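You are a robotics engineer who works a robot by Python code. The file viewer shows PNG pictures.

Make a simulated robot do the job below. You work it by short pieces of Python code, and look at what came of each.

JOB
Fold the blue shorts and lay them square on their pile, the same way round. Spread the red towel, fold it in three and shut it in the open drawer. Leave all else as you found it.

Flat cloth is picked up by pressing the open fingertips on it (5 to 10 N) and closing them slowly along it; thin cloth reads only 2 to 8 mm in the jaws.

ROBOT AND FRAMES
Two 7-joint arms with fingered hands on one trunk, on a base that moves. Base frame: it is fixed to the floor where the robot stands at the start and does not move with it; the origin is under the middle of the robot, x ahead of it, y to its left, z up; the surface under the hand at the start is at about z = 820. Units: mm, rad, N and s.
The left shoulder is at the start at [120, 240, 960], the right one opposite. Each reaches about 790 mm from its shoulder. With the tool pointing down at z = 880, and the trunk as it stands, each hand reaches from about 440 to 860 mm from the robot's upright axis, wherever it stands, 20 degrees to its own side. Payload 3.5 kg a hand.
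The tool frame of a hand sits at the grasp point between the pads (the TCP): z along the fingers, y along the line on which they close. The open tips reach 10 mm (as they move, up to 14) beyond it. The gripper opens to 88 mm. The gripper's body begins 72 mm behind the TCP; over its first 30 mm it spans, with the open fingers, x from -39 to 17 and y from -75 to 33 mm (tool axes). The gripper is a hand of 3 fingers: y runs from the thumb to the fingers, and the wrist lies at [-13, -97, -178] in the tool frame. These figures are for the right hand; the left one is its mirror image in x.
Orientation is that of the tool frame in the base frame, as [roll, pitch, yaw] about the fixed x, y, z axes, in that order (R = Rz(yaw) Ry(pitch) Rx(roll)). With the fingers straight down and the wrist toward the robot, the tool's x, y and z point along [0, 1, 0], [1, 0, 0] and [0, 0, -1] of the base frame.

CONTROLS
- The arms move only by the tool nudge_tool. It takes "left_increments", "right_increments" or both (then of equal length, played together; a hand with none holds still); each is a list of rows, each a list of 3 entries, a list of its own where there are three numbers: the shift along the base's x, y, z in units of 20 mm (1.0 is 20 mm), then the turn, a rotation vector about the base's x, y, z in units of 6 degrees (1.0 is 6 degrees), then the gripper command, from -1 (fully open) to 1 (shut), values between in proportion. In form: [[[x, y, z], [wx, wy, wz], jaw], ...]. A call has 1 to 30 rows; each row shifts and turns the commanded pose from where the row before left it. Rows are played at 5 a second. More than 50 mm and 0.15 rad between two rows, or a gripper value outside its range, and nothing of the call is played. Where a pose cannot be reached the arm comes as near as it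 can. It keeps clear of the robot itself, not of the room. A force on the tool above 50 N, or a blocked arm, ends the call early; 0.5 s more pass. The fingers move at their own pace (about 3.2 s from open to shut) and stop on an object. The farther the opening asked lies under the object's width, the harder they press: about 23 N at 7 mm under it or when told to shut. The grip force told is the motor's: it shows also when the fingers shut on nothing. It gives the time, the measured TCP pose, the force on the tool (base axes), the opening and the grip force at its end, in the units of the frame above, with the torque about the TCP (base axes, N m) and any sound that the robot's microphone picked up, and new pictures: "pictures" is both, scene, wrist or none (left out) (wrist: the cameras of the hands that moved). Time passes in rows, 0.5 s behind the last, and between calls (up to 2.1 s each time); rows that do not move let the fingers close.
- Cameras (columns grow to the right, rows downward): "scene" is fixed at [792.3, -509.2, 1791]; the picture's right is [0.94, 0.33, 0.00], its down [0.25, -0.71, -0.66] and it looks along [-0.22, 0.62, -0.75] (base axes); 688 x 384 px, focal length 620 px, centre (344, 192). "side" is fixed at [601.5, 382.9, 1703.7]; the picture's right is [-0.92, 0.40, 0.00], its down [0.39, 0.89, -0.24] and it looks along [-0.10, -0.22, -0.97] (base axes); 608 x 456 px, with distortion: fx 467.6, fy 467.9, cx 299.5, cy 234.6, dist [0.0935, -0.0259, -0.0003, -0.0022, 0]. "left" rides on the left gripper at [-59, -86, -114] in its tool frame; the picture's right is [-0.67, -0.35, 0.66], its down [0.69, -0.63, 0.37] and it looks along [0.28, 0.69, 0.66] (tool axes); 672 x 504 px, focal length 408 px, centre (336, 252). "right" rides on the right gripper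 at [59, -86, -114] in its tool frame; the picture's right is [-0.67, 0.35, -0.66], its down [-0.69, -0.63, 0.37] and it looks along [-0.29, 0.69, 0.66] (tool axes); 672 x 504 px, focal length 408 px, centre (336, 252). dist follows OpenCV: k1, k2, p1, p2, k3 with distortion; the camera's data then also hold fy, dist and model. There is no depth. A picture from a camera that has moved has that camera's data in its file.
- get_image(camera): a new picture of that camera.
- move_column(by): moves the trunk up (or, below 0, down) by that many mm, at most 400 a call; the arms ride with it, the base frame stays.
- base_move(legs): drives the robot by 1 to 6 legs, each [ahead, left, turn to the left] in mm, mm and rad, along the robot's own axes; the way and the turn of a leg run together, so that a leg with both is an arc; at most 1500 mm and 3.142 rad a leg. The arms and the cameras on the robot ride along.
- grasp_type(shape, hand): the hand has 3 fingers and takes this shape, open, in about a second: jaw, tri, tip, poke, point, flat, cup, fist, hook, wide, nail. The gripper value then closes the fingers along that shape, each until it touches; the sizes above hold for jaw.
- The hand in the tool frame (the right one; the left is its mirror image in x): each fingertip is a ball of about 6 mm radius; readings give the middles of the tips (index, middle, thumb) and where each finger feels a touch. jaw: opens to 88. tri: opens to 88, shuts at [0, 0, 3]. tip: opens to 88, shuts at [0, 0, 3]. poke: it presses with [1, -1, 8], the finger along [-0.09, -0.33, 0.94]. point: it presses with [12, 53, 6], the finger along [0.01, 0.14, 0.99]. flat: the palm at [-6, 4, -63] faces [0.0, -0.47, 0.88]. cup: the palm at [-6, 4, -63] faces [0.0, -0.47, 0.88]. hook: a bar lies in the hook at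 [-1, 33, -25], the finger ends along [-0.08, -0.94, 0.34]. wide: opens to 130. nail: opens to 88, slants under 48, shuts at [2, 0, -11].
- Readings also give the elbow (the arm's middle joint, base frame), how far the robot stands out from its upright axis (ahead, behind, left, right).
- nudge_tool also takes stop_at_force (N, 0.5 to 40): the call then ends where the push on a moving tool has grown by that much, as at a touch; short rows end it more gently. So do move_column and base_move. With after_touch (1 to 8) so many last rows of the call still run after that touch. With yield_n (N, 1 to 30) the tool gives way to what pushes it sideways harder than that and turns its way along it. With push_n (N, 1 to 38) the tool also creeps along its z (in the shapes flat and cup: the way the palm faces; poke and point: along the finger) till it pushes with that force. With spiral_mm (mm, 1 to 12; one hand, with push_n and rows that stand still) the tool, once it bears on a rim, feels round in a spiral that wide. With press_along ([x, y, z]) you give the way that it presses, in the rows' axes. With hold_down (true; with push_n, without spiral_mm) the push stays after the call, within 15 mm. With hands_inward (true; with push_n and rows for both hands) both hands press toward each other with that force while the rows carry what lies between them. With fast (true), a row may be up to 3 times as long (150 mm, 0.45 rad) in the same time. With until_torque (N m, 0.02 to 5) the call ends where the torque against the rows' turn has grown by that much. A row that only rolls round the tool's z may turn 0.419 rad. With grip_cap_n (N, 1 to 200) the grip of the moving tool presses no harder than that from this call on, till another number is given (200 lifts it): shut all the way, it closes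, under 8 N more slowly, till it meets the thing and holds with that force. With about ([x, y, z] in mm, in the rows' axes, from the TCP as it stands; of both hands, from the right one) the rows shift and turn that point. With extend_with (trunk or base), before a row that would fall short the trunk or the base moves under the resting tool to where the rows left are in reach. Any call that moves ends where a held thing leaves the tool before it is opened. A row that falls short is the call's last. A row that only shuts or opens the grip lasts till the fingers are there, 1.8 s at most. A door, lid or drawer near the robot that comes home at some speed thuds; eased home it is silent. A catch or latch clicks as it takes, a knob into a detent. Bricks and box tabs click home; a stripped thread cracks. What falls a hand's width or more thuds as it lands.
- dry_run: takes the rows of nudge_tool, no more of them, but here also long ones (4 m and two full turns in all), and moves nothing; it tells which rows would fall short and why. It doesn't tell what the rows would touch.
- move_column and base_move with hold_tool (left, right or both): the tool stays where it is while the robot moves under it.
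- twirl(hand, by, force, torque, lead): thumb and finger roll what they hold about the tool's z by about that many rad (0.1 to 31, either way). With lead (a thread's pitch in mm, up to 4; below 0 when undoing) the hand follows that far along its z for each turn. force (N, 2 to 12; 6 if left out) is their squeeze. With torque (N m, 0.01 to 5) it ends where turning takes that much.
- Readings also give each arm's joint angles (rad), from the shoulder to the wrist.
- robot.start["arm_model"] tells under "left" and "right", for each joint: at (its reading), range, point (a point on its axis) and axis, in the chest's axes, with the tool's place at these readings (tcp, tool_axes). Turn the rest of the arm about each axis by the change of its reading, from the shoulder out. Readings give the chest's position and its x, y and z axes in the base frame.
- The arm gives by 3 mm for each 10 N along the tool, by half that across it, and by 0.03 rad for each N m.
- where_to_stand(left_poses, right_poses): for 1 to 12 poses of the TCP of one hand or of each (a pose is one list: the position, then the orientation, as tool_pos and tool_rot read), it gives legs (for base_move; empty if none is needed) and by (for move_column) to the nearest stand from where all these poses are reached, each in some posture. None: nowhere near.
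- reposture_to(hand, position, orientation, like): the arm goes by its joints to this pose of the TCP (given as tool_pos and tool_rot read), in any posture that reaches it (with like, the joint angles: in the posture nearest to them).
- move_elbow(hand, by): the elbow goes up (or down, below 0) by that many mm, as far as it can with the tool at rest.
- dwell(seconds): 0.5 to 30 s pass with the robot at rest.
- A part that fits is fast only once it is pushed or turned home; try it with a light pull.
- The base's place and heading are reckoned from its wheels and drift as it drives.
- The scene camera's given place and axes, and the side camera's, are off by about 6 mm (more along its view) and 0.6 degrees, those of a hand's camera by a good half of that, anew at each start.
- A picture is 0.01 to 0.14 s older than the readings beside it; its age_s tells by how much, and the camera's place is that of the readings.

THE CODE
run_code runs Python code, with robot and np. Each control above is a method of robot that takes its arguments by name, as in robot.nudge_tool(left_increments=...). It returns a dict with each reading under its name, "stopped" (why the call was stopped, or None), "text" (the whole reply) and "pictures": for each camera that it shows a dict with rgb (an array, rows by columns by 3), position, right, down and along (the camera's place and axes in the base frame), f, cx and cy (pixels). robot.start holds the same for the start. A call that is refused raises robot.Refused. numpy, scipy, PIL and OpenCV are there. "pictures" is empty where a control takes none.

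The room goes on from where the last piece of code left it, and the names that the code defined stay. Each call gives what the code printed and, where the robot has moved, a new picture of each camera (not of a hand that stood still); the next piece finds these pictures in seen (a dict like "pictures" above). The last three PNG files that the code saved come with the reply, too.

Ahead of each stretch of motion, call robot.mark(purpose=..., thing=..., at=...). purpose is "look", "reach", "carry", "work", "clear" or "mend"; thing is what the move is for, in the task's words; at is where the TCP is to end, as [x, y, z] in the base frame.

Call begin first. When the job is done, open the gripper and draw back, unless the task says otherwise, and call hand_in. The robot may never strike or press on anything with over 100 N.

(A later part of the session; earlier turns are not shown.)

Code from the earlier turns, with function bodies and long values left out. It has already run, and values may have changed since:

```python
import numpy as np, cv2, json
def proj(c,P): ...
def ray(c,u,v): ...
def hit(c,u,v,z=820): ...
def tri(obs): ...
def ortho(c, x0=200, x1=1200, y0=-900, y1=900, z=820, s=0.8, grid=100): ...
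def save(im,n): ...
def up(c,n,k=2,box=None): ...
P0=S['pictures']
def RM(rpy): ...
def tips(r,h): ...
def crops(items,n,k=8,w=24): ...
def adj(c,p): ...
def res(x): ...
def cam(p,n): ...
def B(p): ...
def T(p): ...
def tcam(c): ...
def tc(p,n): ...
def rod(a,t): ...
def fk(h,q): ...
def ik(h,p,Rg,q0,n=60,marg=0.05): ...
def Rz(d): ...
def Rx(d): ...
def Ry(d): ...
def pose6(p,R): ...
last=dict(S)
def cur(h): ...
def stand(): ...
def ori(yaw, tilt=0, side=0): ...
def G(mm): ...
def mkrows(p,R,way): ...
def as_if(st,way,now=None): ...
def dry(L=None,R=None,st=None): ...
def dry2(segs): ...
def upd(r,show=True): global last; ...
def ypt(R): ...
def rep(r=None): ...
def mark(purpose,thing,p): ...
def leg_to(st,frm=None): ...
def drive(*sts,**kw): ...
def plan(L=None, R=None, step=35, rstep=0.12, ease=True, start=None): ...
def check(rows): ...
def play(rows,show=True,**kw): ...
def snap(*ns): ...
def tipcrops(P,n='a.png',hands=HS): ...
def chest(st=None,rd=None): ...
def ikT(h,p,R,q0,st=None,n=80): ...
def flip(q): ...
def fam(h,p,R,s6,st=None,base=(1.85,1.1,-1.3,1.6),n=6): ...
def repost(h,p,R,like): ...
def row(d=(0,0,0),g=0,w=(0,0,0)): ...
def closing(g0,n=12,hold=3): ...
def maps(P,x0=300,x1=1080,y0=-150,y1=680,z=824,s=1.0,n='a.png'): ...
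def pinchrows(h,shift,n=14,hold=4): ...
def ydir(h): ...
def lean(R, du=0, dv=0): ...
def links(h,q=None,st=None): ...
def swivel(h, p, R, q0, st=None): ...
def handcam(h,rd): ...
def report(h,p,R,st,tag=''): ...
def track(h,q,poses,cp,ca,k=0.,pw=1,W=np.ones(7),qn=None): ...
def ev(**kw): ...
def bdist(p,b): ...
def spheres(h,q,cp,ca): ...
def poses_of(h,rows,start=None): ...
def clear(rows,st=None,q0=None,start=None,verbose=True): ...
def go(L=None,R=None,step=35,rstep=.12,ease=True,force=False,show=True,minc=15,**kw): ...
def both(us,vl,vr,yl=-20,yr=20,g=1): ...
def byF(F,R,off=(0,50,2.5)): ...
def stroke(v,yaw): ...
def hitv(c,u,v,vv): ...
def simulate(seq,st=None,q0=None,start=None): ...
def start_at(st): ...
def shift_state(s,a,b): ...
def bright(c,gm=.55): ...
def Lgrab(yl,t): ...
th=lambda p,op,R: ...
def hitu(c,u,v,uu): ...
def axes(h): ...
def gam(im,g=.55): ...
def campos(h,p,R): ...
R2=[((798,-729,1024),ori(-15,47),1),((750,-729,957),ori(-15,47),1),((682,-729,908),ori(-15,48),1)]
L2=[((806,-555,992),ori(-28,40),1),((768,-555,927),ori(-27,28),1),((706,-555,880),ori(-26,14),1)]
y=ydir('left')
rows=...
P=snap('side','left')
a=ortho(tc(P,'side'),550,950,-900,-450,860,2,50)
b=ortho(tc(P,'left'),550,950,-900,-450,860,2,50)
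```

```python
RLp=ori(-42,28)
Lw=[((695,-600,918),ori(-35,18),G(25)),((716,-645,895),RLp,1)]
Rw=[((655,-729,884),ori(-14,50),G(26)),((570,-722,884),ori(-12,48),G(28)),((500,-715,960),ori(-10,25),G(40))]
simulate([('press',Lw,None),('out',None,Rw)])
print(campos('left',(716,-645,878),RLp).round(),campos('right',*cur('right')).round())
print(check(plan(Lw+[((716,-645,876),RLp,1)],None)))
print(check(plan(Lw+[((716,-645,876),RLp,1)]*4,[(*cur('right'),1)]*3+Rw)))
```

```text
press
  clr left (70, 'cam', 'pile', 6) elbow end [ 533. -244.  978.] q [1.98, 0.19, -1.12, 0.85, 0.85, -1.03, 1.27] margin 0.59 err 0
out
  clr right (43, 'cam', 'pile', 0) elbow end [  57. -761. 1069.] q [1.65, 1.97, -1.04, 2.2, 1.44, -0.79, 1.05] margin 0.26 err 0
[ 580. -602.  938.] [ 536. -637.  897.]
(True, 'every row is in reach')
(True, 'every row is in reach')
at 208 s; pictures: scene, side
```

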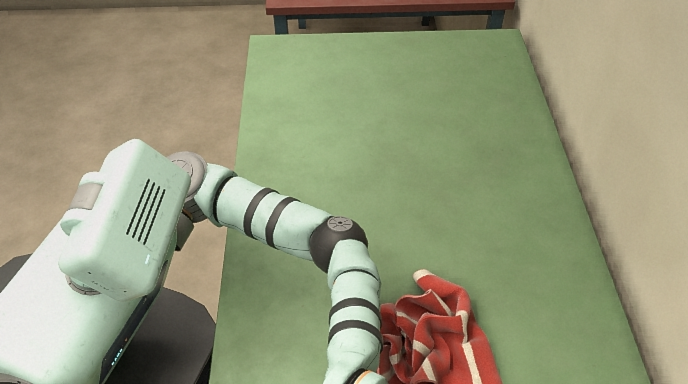

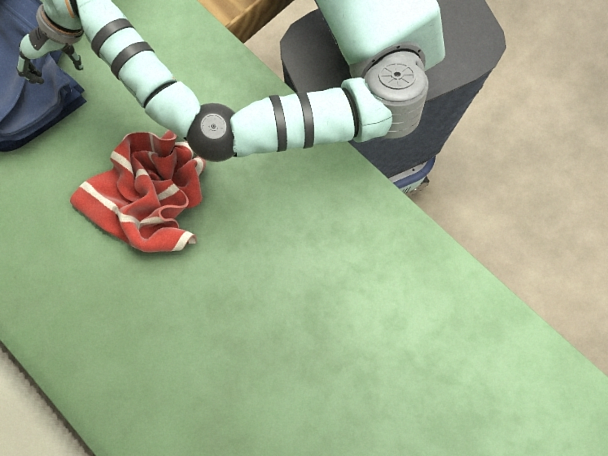

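```python
RLp=ori(-50,27)
mark('work','blue shorts: hold them down on the pile',(716,-643,876))
go([((695,-598,918),ori(-38,17),G(30)),((716,-643,893),RLp,G(14))],step=18,show=False)
r=play({'left':[row((0,0,-4),G(14))]*8},stop_at_force=5)
print([T(x).round() for x in tips(last,'left')])
mark('clear','blue shorts',(570,-722,886))
p,Rr=cur('right')
play({'right':[row(Rr[:,1]*2+[0,0,-2],G(26))]*5},show=False)
go(R=[((610,-726,888),ori(-13,49),G(26)),((565,-722,892),ori(-12,47),G(28))],step=10,stop_at_force=7)
P=snap('side','left','right')
save(np.hstack([gam(P['left']['rgb']),gam(P['right']['rgb'])]),'b.png')
save(gam(ortho(tc(P,'side'),550,950,-900,-450,865,2,50),.7),'c.png')
```

```text
t 212.4 stopped: stopped in row 7 (left hand): the force on the tool changed by as much as was asked; the commanded pose now lies on the row's line, as far along as the tool got stand [  78.9 -211.6  -21.7] chest [235.3, -169.8, 976.0]
  left [ 716.  -642.9  873.2] [-50.1  26.8   0.2] F [ 0.2 -1.4  2.1] gap 15.7 grip 0.2 q [1.91, 0.22, -1.07, 0.88, 0.89, -0.91, 1.04]
  right [ 659.5 -729.3  890.7] [-14.5  50.5   0.3] F [ 3.   0.2 -2.3] gap 1.3 grip 22.8 q [1.46, 1.43, -1.15, 1.87, 0.06, -0.78, 1.99]
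  > left joints allow a turn about the tool's z of: [0.349, -0.698]
  > stops so far: 1
  > stopped in row 7 (left hand): the force on the tool changed by as much as was asked; the commanded pose now lies on the row's line, as far along as the tool got
[array([ 720., -656.,  876.]), array([ 731., -646.,  876.]), array([ 710., -635.,  866.])]
t 219.2 stopped: None stand [  78.9 -211.6  -21.7] chest [235.2, -170.1, 976.1]
  left [ 716.1 -643.4  873.7] [-50.1  26.8   0.2] F [ 0.8 -1.7  3.2] gap 13.3 grip 0.1 q [1.91, 0.22, -1.07, 0.88, 0.89, -0.9, 1.04]
  right [ 564.5 -721.8  892.3] [-11.9  47.   -0.2] F [ 1.7 -1.1  1.5] gap 29.0 grip 0.0 q [1.3, 1.75, -1.08, 2.19, 0.05, -0.76, 2.09]
  > right joints allow a turn about the tool's z of: [2.618, -4.712]
  > stops so far: 1
at 219 s; pictures: scene, right, left, side, b.png, c.png
```

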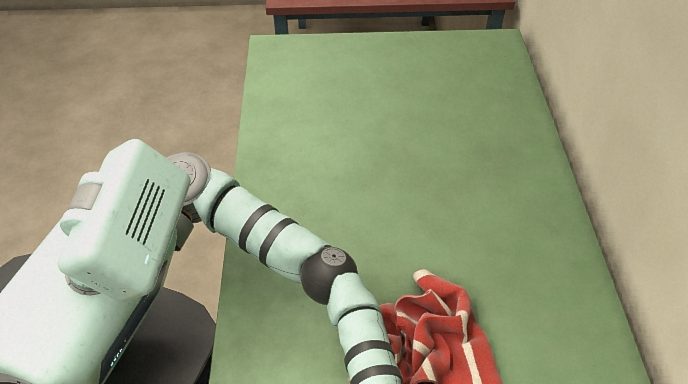

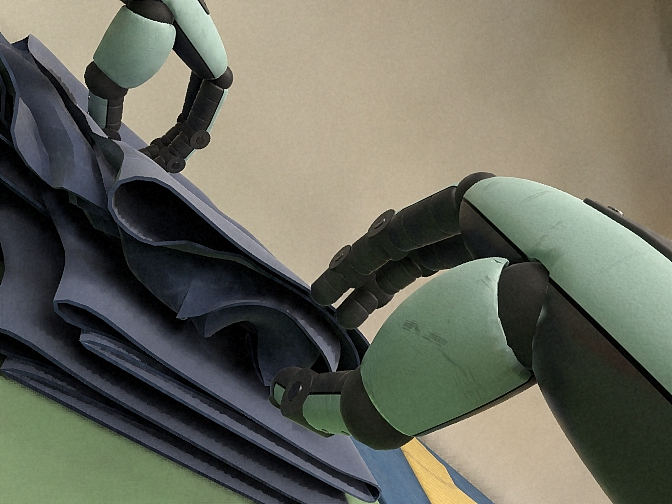

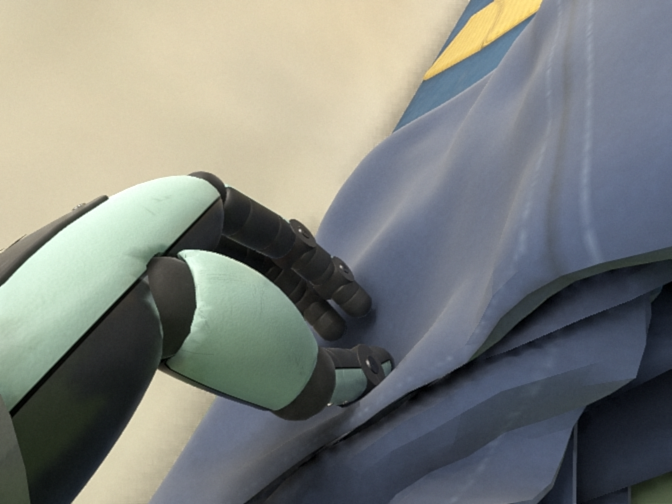

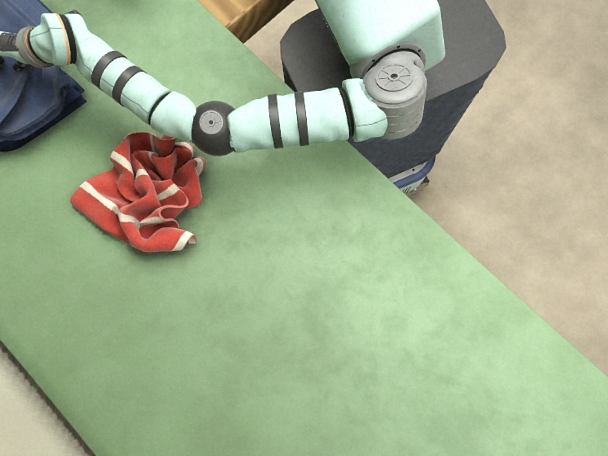

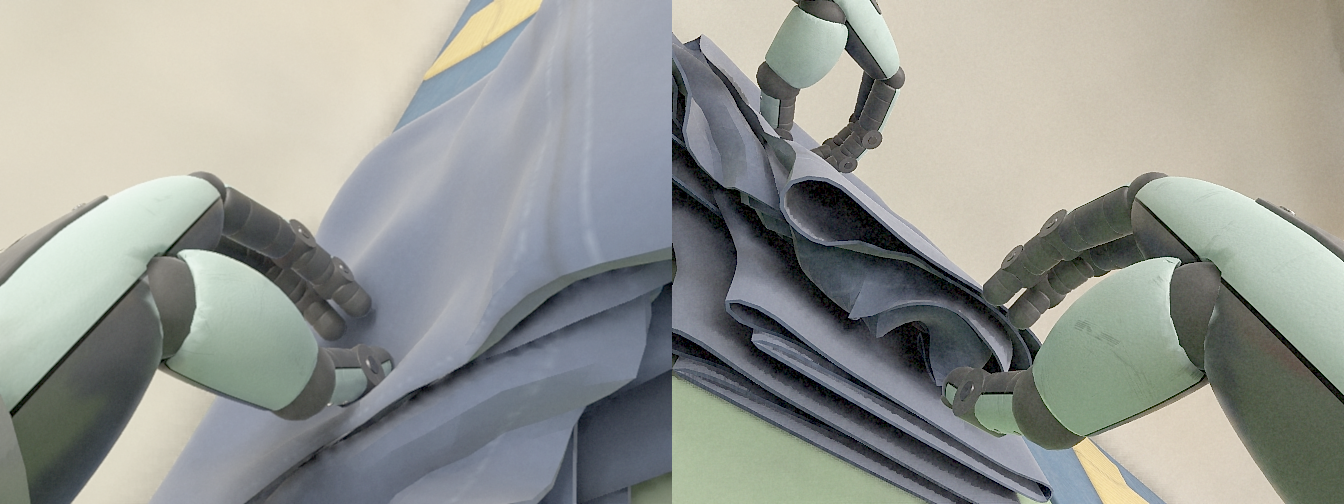

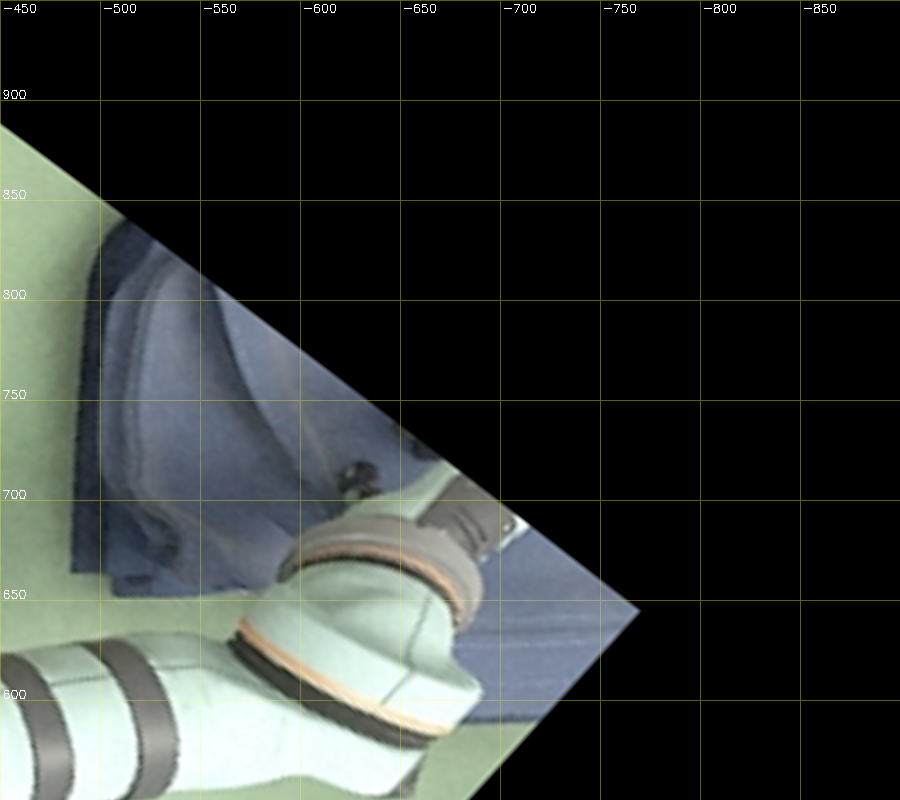

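```python
up(gam(P['right']['rgb'],.5),'a.png',3,(0,20,440,504))
cr=tc(P,'right');print(np.round(cr['position']))
for nm,(x,y) in dict(tubeL=(108,195),tubeTop=(135,178),kink=(178,316),archTop=(245,303),archR=(315,368),right=(362,345),pileL=(55,305),pileR=(380,495),flapL=(125,260)).items():
    print(nm,[hitu(cr,x,y,uu).round().tolist() for uu in (592,610,630)])
```

```text
[ 437. -635.  906.]
tubeL [[592.0, -642.0, 874.0], [610.0, -643.0, 870.0], [630.0, -643.0, 866.0]]
tubeTop [[592.0, -644.0, 884.0], [610.0, -645.0, 882.0], [630.0, -646.0, 879.0]]
kink [[592.0, -689.0, 855.0], [610.0, -696.0, 849.0], [630.0, -703.0, 842.0]]
archTop [[592.0, -706.0, 875.0], [610.0, -714.0, 871.0], [630.0, -723.0, 867.0]]
archR [[592.0, -754.0, 872.0], [610.0, -768.0, 868.0], [630.0, -784.0, 864.0]]
right [[592.0, -765.0, 895.0], [610.0, -780.0, 893.0], [630.0, -797.0, 892.0]]
pileL [[592.0, -655.0, 833.0], [610.0, -657.0, 825.0], [630.0, -660.0, 815.0]]
pileR [[592.0, -851.0, 839.0], [610.0, -877.0, 831.0], [630.0, -905.0, 822.0]]
flapL [[592.0, -661.0, 860.0], [610.0, -664.0, 855.0], [630.0, -667.0, 849.0]]
at 219 s; pictures: a.png
```

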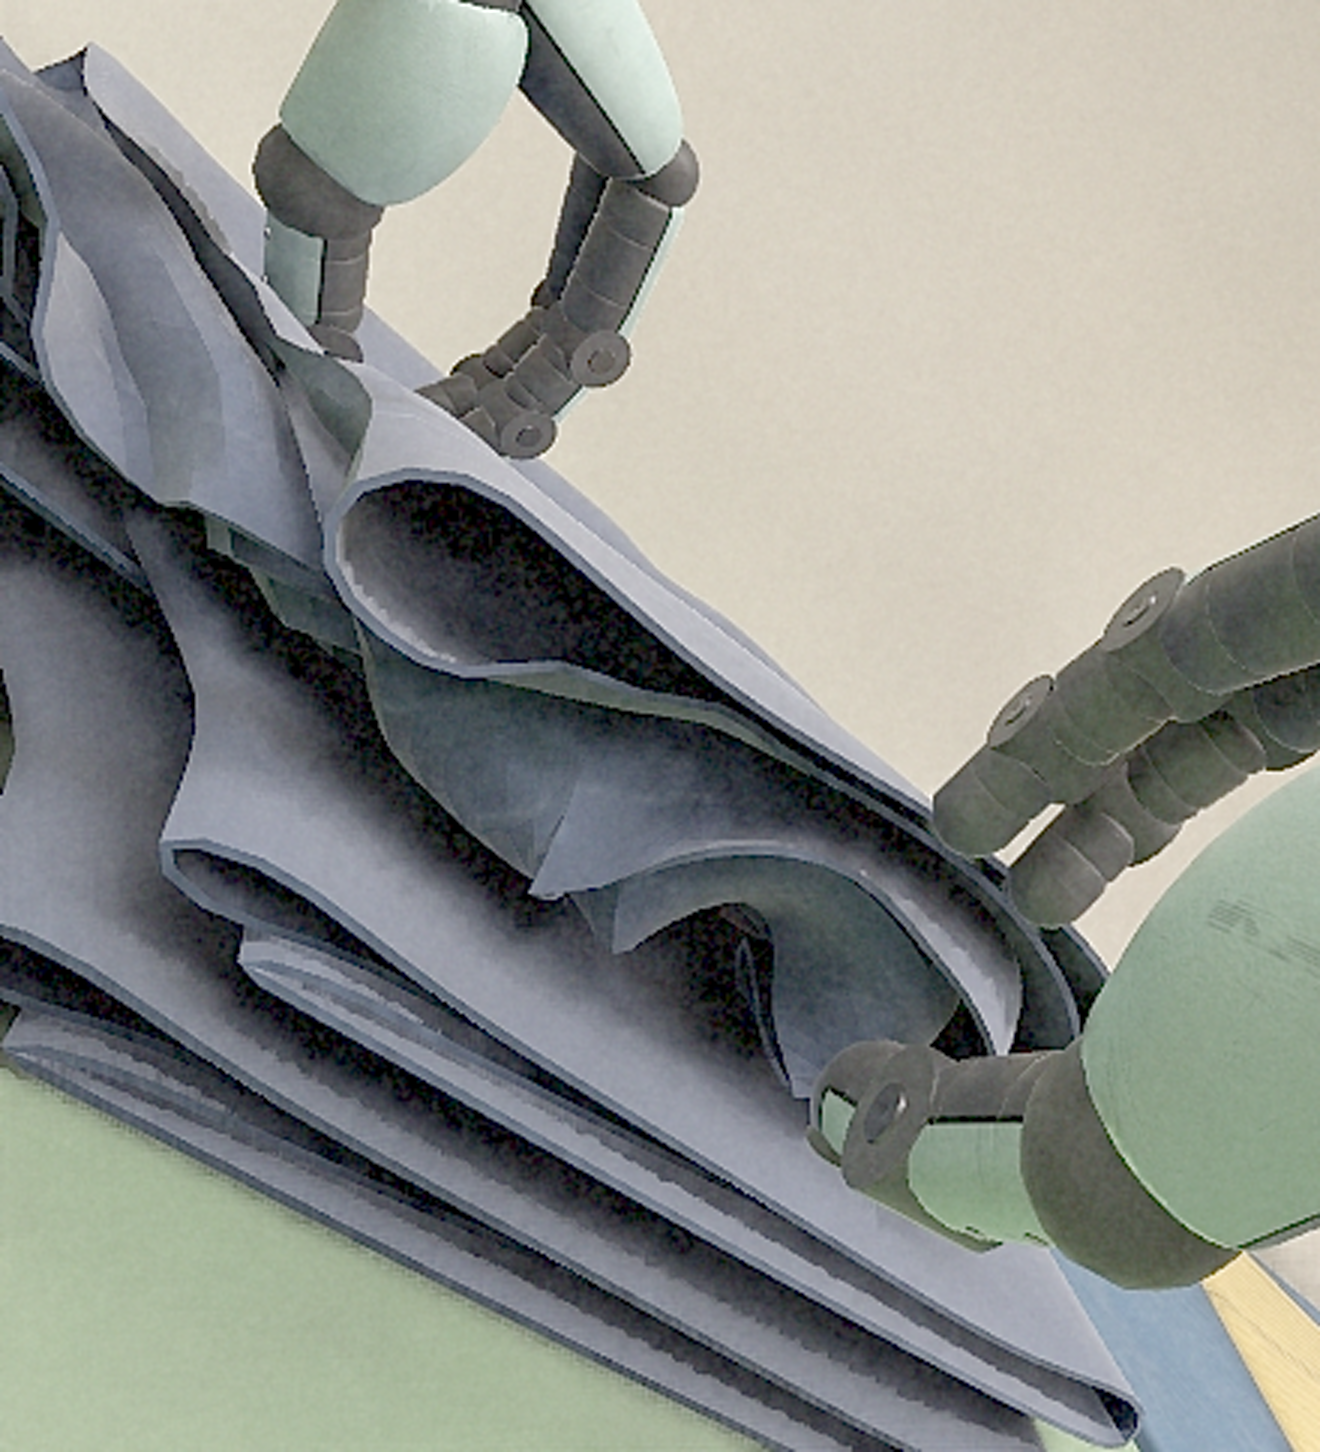

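```python
for end in [((600,-860,950),ori(0,5)),((610,-860,950),ori(-10,5)),((620,-865,945),ori(-20,0))]:
    Rw=[((560,-780,925),ori(-10,28),G(35)),(end[0],end[1],G(40))]
    simulate([(str(end[0]),None,Rw)]); print(check(plan(None,Rw)))
```

```text
(600, -860, 950)
  clr right (72, 'cam', 'table', 0) elbow end [ 234. -758. 1049.] q [1.95, 1.36, -1.29, 0.96, 2.29, -1.31, 0.02] margin 0.35 err 0
(True, 'every row is in reach')
(610, -860, 950)
  clr right (71, 'cam', 'table', 0) elbow end [ 235. -757. 1051.] q [1.95, 1.36, -1.29, 1.02, 2.11, -1.26, 0.27] margin 0.35 err 0
(True, 'every row is in reach')
(620, -865, 945)
  clr right (72, 'cam', 'table', 0) elbow end [ 265. -744. 1052.] q [1.99, 1.25, -1.3, 0.9, 2.02, -1.38, 0.48] margin 0.35 err 0
(True, 'every row is in reach')
at 219 s; pictures: scene, side
```

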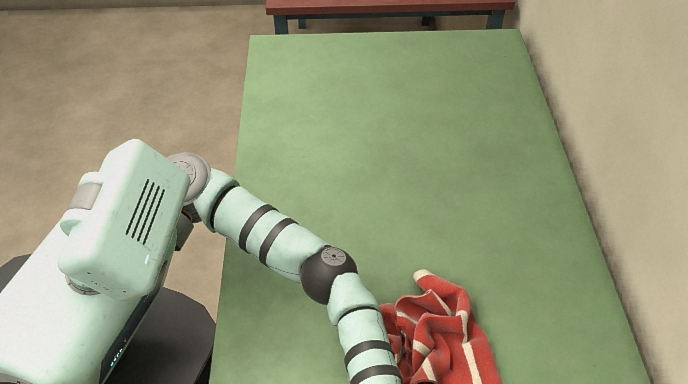

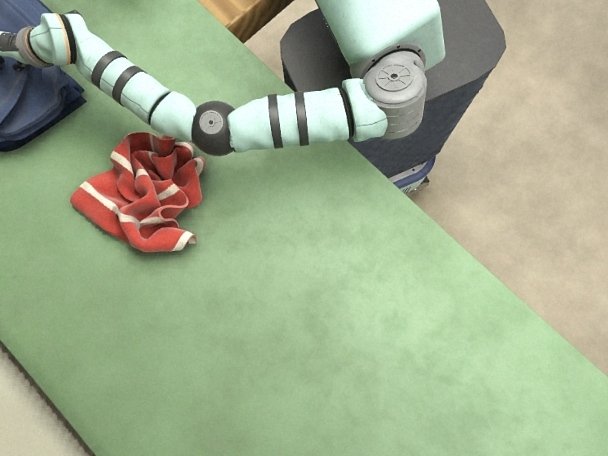

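```python
Rw=[((562,-790,915),ori(-4,36),G(35)),((590,-885,935),ori(8,22),G(40))]
simulate([('a',None,Rw)])
mark('reach','blue shorts: curled right edge',Rw[-1][0])
go(R=Rw,step=25)
P=snap('right')
up(gam(P['right']['rgb'],.6),'a.png',2)
save(gam(ortho(tc(P,'right'),500,950,-980,-450,860,2,50),.7),'c.png')
```

```text
a
  clr right (70, 'cam', 'table', 0) elbow end [ 191. -771. 1047.] q [1.93, 1.51, -1.55, 1.02, 2.81, -0.93, -0.63] margin 0.06 err 0
t 222.6 stopped: None stand [  78.9 -211.6  -21.7] chest [234.6, -170.0, 976.6]
  left [ 715.4 -643.   874.4] [-50.1  26.8   0.3] F [-0.1 -0.9  5.1] gap 11.2 grip 0.0 q [1.91, 0.22, -1.07, 0.88, 0.89, -0.91, 1.04]
  right [ 590.2 -885.1  935.6] [ 7.9 22.   0.2] F [ 1.3  0.5 -0.9] gap 40.1 grip 0.1 q [1.43, 1.39, -0.61, 1.01, 2.29, -1.19, -0.33]
  > right joints allow a turn about the tool's z of: [2.443, -0.349]
  > stops so far: 1
at 223 s; pictures: scene, right, side, a.png, c.png
```

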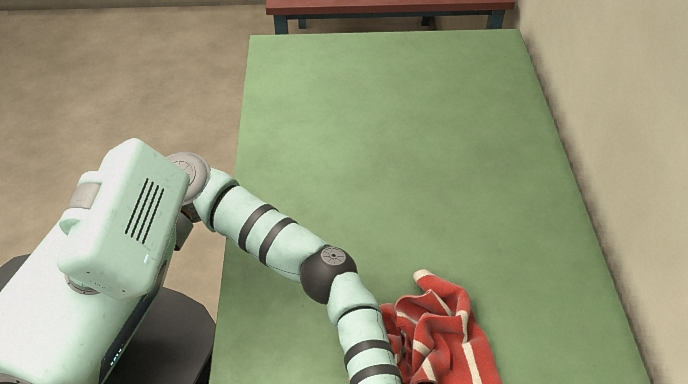

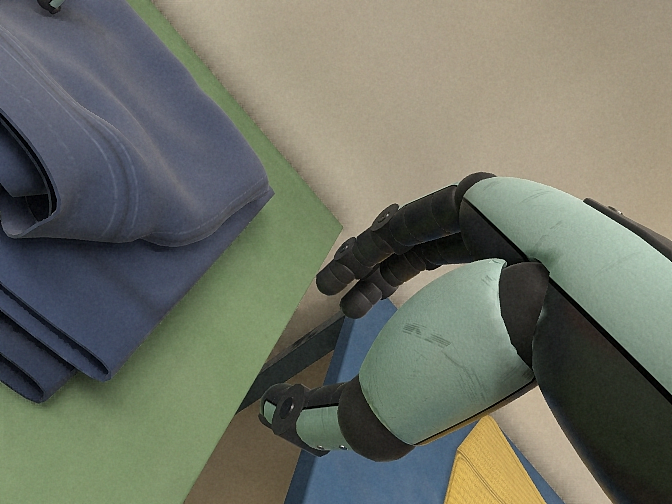

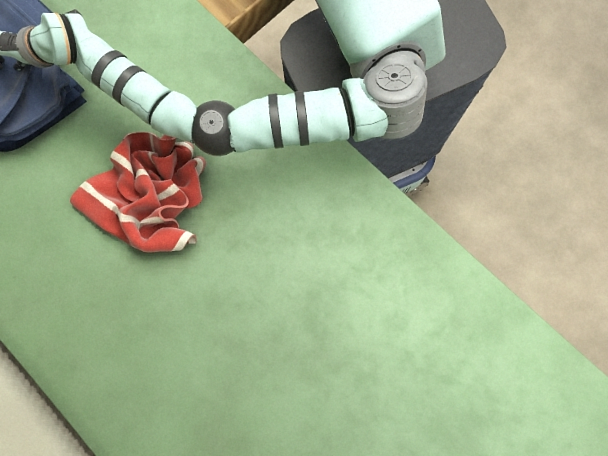

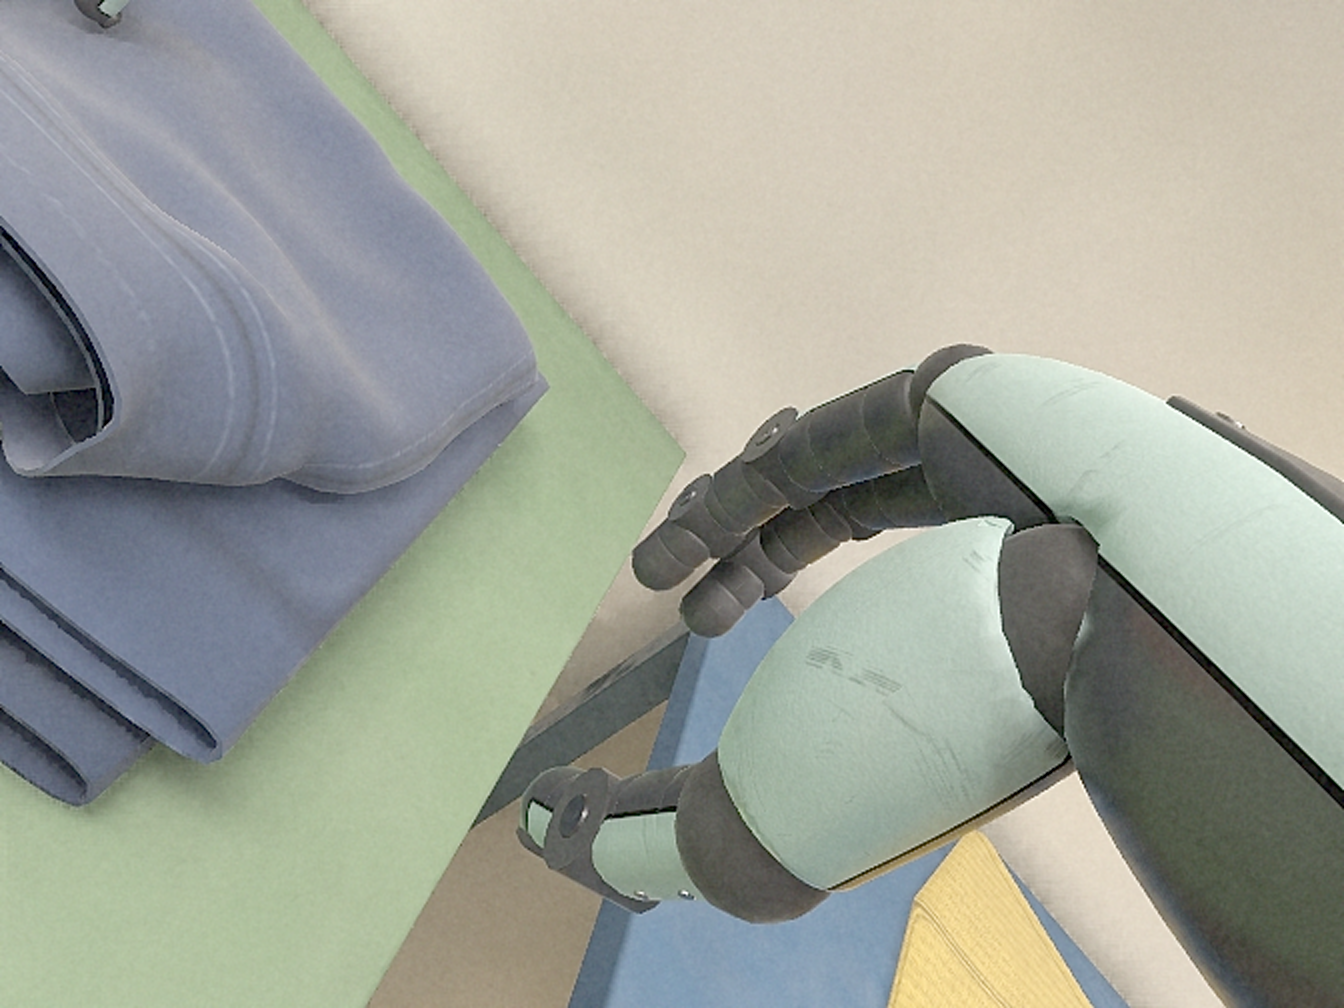

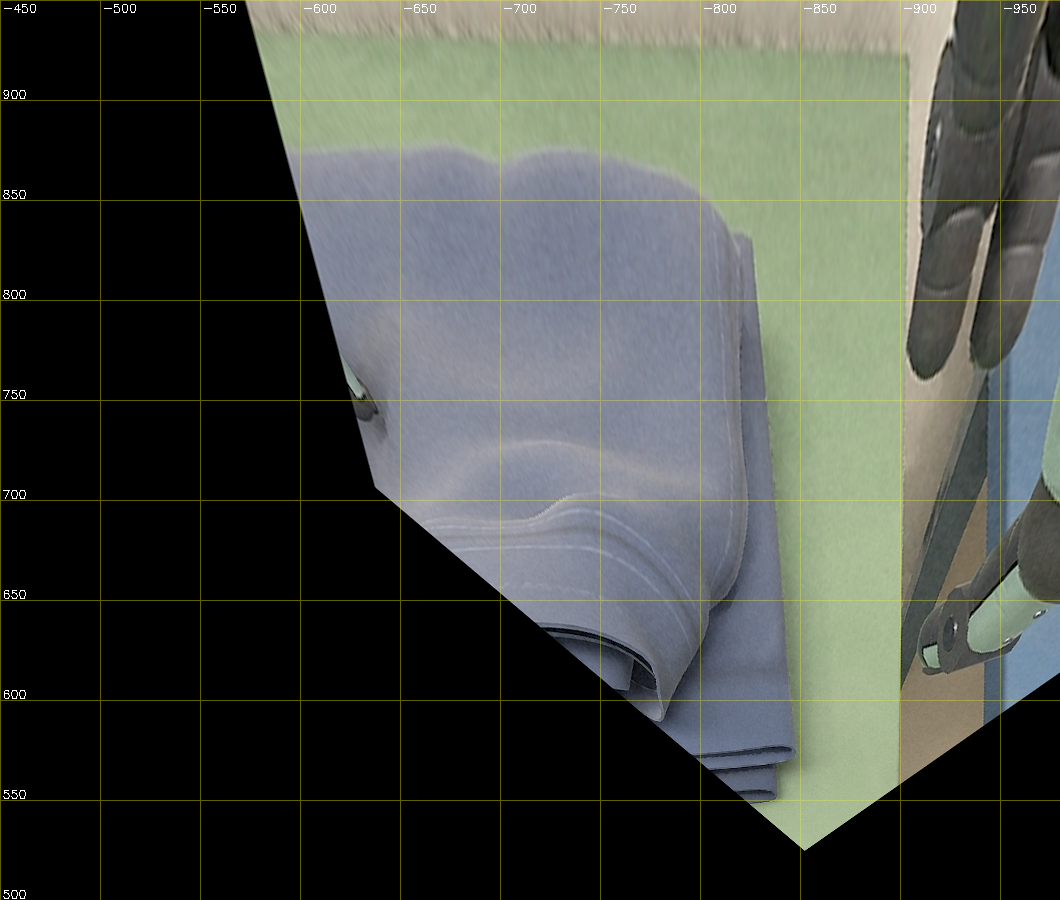

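```python
cr2=tc(P,'right')
print('pile waist right',tri([(cr,378,492),(cr2,108,376)]))
for z in (840,845,850): print(z,'loop',hit(cr2,12,234,z).round(),'outer bottom',hit(cr2,48,218,z).round(),'inner end (pic1)',hit(cr,264,385,z).round(),'kink2',hit(cr,205,336,z).round(), 'kink1',hit(cr,178,317,z).round())
# inner ply corner seen in both pictures
print('inner corner',tri([(cr,333,371),(cr2,12,196)]))
for uu in (600,610,620): print(uu,'outer wall',hitu(cr2,58,203,uu).round(),(proj(cr,hitu(cr2,58,203,uu))[0]*3-[0,60]).round(),'inner',hitu(cr2,12,196,uu).round(),(proj(cr,hitu(cr2,12,196,uu))[0]*3-[0,60]).round(),'loop',hitu(cr2,8,232,uu).round(),(proj(cr,hitu(cr2,8,232,uu))[0]*3-[0,60]).round())
```

```text
pile waist right (array([ 590.58738658, -846.80704485,  839.87967101]), [np.float64(0.2790657065328962), np.float64(0.2790657065329891)])
840 loop [ 609. -771.  840.] outer bottom [ 631. -769.  840.] inner end (pic1) [ 626. -764.  840.] kink2 [ 636. -723.  840.] kink1 [ 635. -705.  840.]
845 loop [ 605. -773.  845.] outer bottom [ 626. -771.  845.] inner end (pic1) [ 612. -754.  845.] kink2 [ 621. -716.  845.] kink1 [ 620. -700.  845.]
850 loop [ 600. -775.  850.] outer bottom [ 621. -774.  850.] inner end (pic1) [ 598. -745.  850.] kink2 [ 606. -709.  850.] kink1 [ 605. -694.  850.]
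inner corner (array([ 595.6168542 , -768.73466044,  873.38766939]), [np.float64(2.7495401433243756), np.float64(2.7495401433242455)])
600 outer wall [ 600. -782.  880.] [1061. 1068.] inner [ 600. -767.  865.] [ 947. 1084.] loop [ 600. -774.  850.] [ 907. 1173.]
610 outer wall [ 610. -778.  870.] [ 987. 1062.] inner [ 610. -761.  855.] [ 865. 1078.] loop [ 610. -769.  838.] [ 824. 1171.]
620 outer wall [ 620. -773.  861.] [ 917. 1056.] inner [ 620. -756.  845.] [ 787. 1073.] loop [ 620. -764.  827.] [ 745. 1169.]
at 223 s; pictures: none, as the robot has not moved
```

```python
Ra=ori(-12,50);Rb=ori(-22,50)
Rw=[((575,-790,912),ori(-6,38),G(50)),(th((580,-731,858),56,Ra),Ra,G(56)),(th((620,-734,854),56,Ra),Ra,G(56))]
Rs=[(th((621,-790,854),56,ori(-17,50)),ori(-17,50),G(56))]
simulate([('in',None,Rw),('sweep',None,Rs)])
mark('work','blue shorts: unroll the waist corner',Rs[-1][0])
go(R=Rw[:2],step=25,show=False)
go(R=Rw[2:],step=10)
P=snap('right'); up(gam(P['right']['rgb'],.5),'a.png',2)
print([T(x).round() for x in tips(last,'right')])
```

```text
in
  clr right (41, 'fore2', 'table', 8) elbow end [ 164. -777.  900.] q [0.98, 1.29, -0.53, 1.87, 0.23, -0.66, 1.47] margin 0.51 err 0
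sweep
  clr right (41, 'fore2', 'table', 0) elbow end [ 161. -779.  904.] q [0.98, 1.31, -0.52, 1.74, 0.22, -0.6, 1.46] margin 0.66 err 0
t 226.6 stopped: None stand [  78.9 -211.6  -21.7] chest [234.2, -170.1, 975.7]
  left [ 716.1 -642.1  873.7] [-50.2  26.7   0.4] F [1.9 0.2 2.4] gap 13.0 grip 0.0 q [1.91, 0.22, -1.07, 0.88, 0.9, -0.91, 1.03]
  right [ 635.6 -739.1  884.3] [-11.4  49.6  -0.7] F [-6.8 -4.1  4.5] gap 57.3 grip 0.1 q [0.89, 1.2, -0.36, 1.88, 0.36, -0.68, 1.24]
  > right_touch: [-, -, [-1.7, -39.6, 9.1]]
  > right joints allow a turn about the tool's z of: [2.793, -5.061]
  > stops so far: 1
[array([ 661., -738.,  908.]), array([ 657., -754.,  908.]), array([ 614., -738.,  857.])]
at 227 s; pictures: scene, right, side, a.png
```

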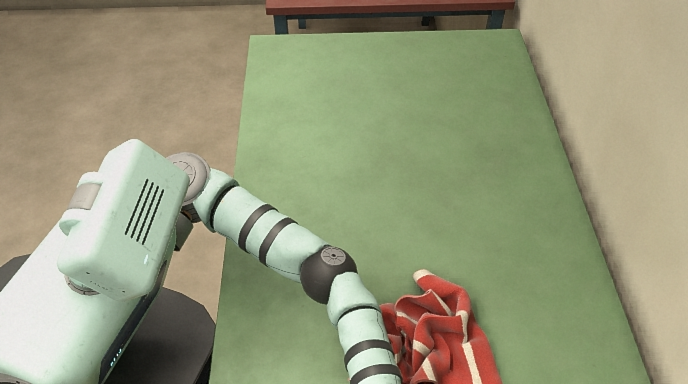

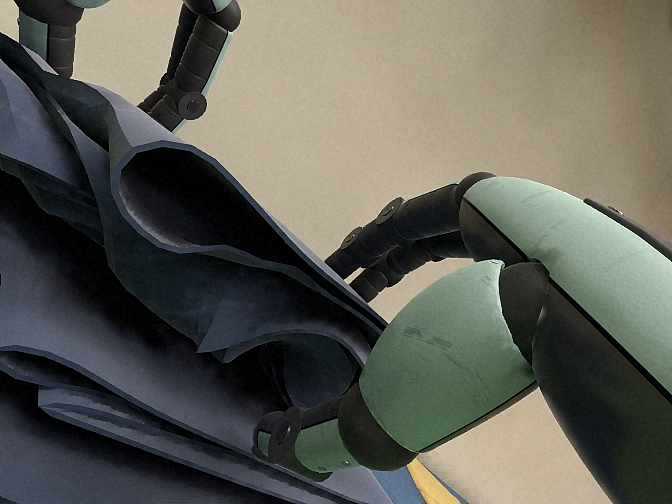

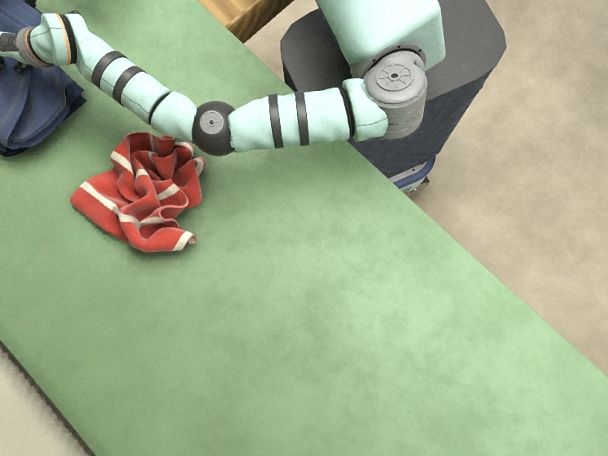

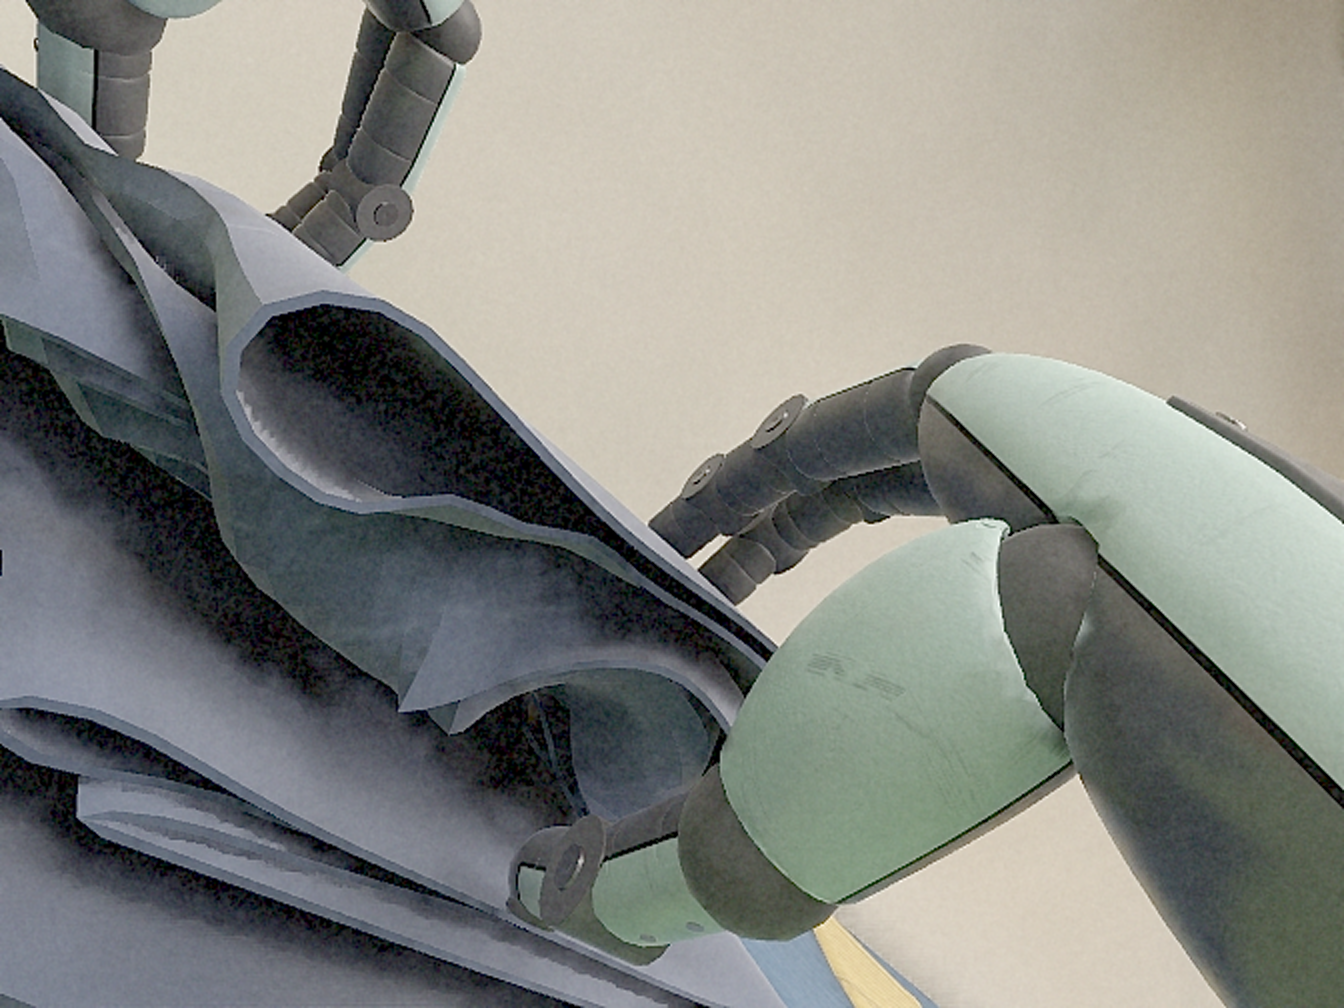

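```python
Pn=snap('side')
a=ortho(tc(P0,'side'),540,900,-800,-450,845,2.4,50) if 'side' in P0 else None
b=ortho(tc(Pn,'side'),540,900,-800,-450,845,2.4,50)
save(gam(np.hstack([a,b]),.6),'c.png')
cr3=tc(P,'right')
for z in (835,840,845,850): print(z,'top pair left',hit(cr3,2,352,z).round(),'inner tube left',hit(cr3,40,392,z).round(),'edge@thumb',hit(cr3,252,455,z).round(),'kink1',hit(cr3,201,355,z).round())
print('before',[hit(cr,55,285,z).round() for z in (840,845)],[hit(cr,81,331,z).round() for z in (830,835,840)])
print(tri([(cr,178,317),(cr3,201,355)]),tri([(cr,81,332),(cr3,40,392)]))
```

```text
835 top pair left [ 609. -665.  835.] inner tube left [ 603. -675.  835.] edge@thumb [ 626. -749.  835.] kink1 [ 682. -734.  835.]
840 top pair left [ 600. -664.  840.] inner tube left [ 594. -673.  840.] edge@thumb [ 616. -740.  840.] kink1 [ 666. -726.  840.]
845 top pair left [ 591. -663.  845.] inner tube left [ 586. -671.  845.] edge@thumb [ 606. -732.  845.] kink1 [ 651. -719.  845.]
850 top pair left [ 582. -662.  850.] inner tube left [ 578. -669.  850.] edge@thumb [ 595. -723.  850.] kink1 [ 635. -712.  850.]
before [array([ 590., -650.,  840.]), array([ 579., -649.,  845.])] [array([ 593., -668.,  830.]), array([ 582., -666.,  835.]), array([ 572., -663.,  840.])]
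(array([ 560.25053325, -677.43315216,  869.84907339]), [np.float64(4.441631245594056), np.float64(4.441631245594367)]) (array([ 674.0030426 , -689.32808278,  790.81678227]), [np.float64(4.236071803966378), np.float64(4.236071803966201)])
at 229 s; pictures: c.png
```

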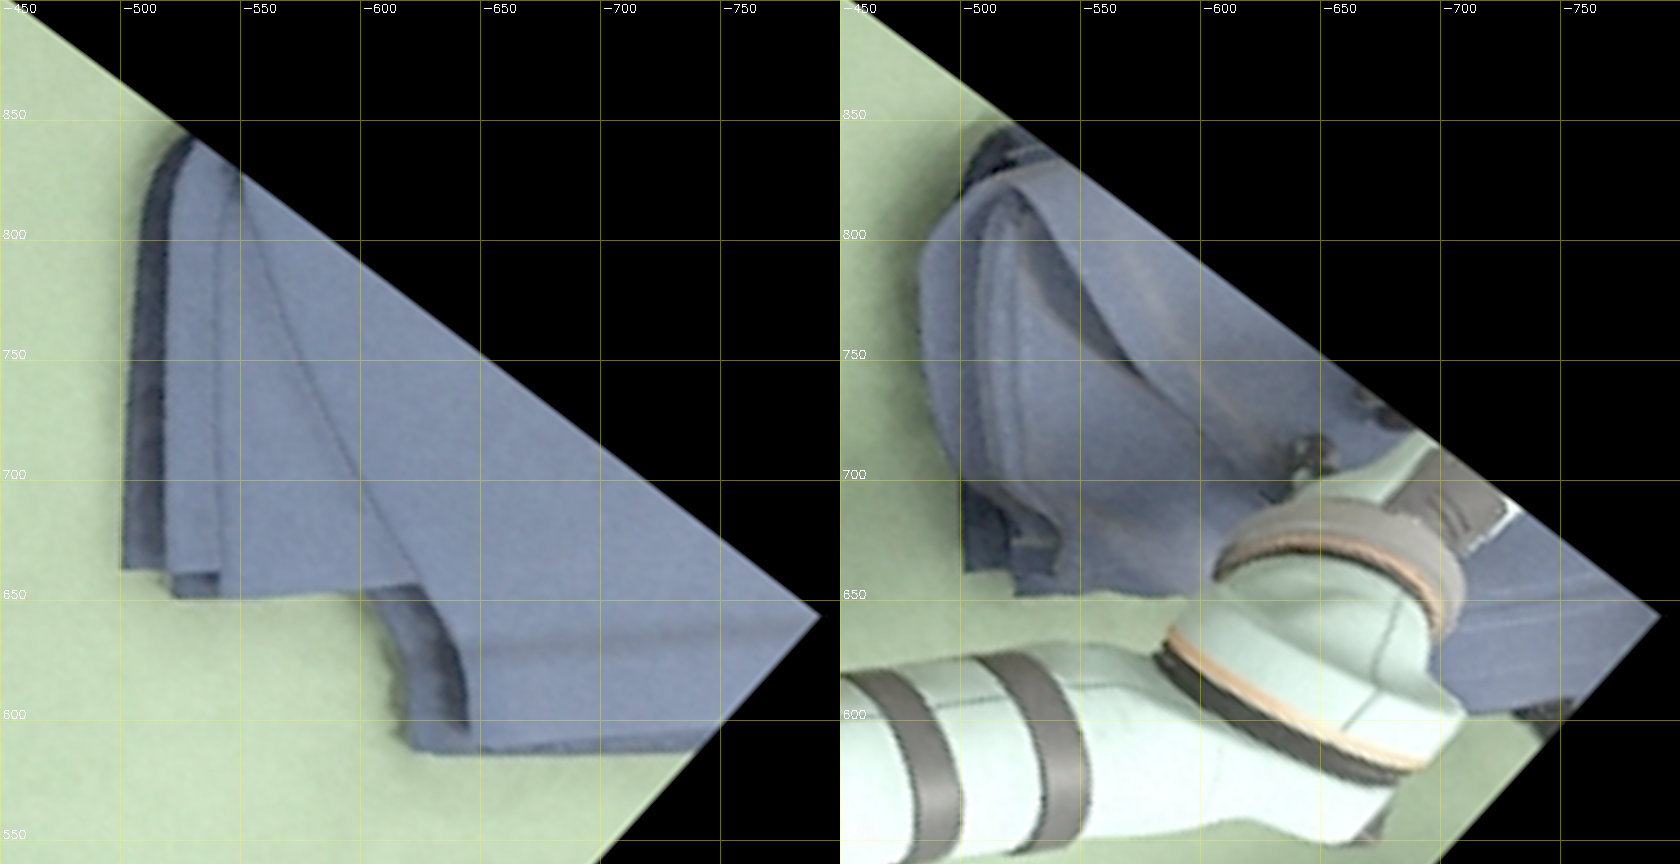

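```python
mark('mend','pile: draw its waistband back',(615,-732,882))
print(cur('right')[0])
play({'right':[row((-4,1.2,-.4),G(56))]*6+[row(g=G(56))]})
print([T(x).round() for x in tips(last,'right')])
P=snap('right','side'); up(gam(P['right']['rgb'],.5),'a.png',2)
b=ortho(tc(P,'side'),540,900,-800,-450,845,2.4,50)
save(gam(np.hstack([a,b]),.6),'c.png')
```

```text
[ 635.62852939 -739.1310524   884.3       ]
t 231.9 stopped: None stand [  78.9 -211.6  -21.7] chest [235.2, -169.7, 975.6]
  left [ 716.  -642.2  873.7] [-50.1  26.7   0.3] F [-0.7  0.2  1.4] gap 13.5 grip 0.2 q [1.91, 0.22, -1.07, 0.88, 0.9, -0.91, 1.04]
  right [ 615.  -730.8  879.3] [-11.6  49.9  -0.4] F [-1.  -1.2 -0.3] gap 56.3 grip 0.1 q [0.79, 1.22, -0.3, 1.97, 0.34, -0.71, 1.28]
  > right joints allow a turn about the tool's z of: [2.793, -4.887]
  > stops so far: 1
[array([ 640., -730.,  904.]), array([ 637., -746.,  903.]), array([ 596., -727.,  851.])]
at 232 s; pictures: scene, right, side, a.png, c.png
```

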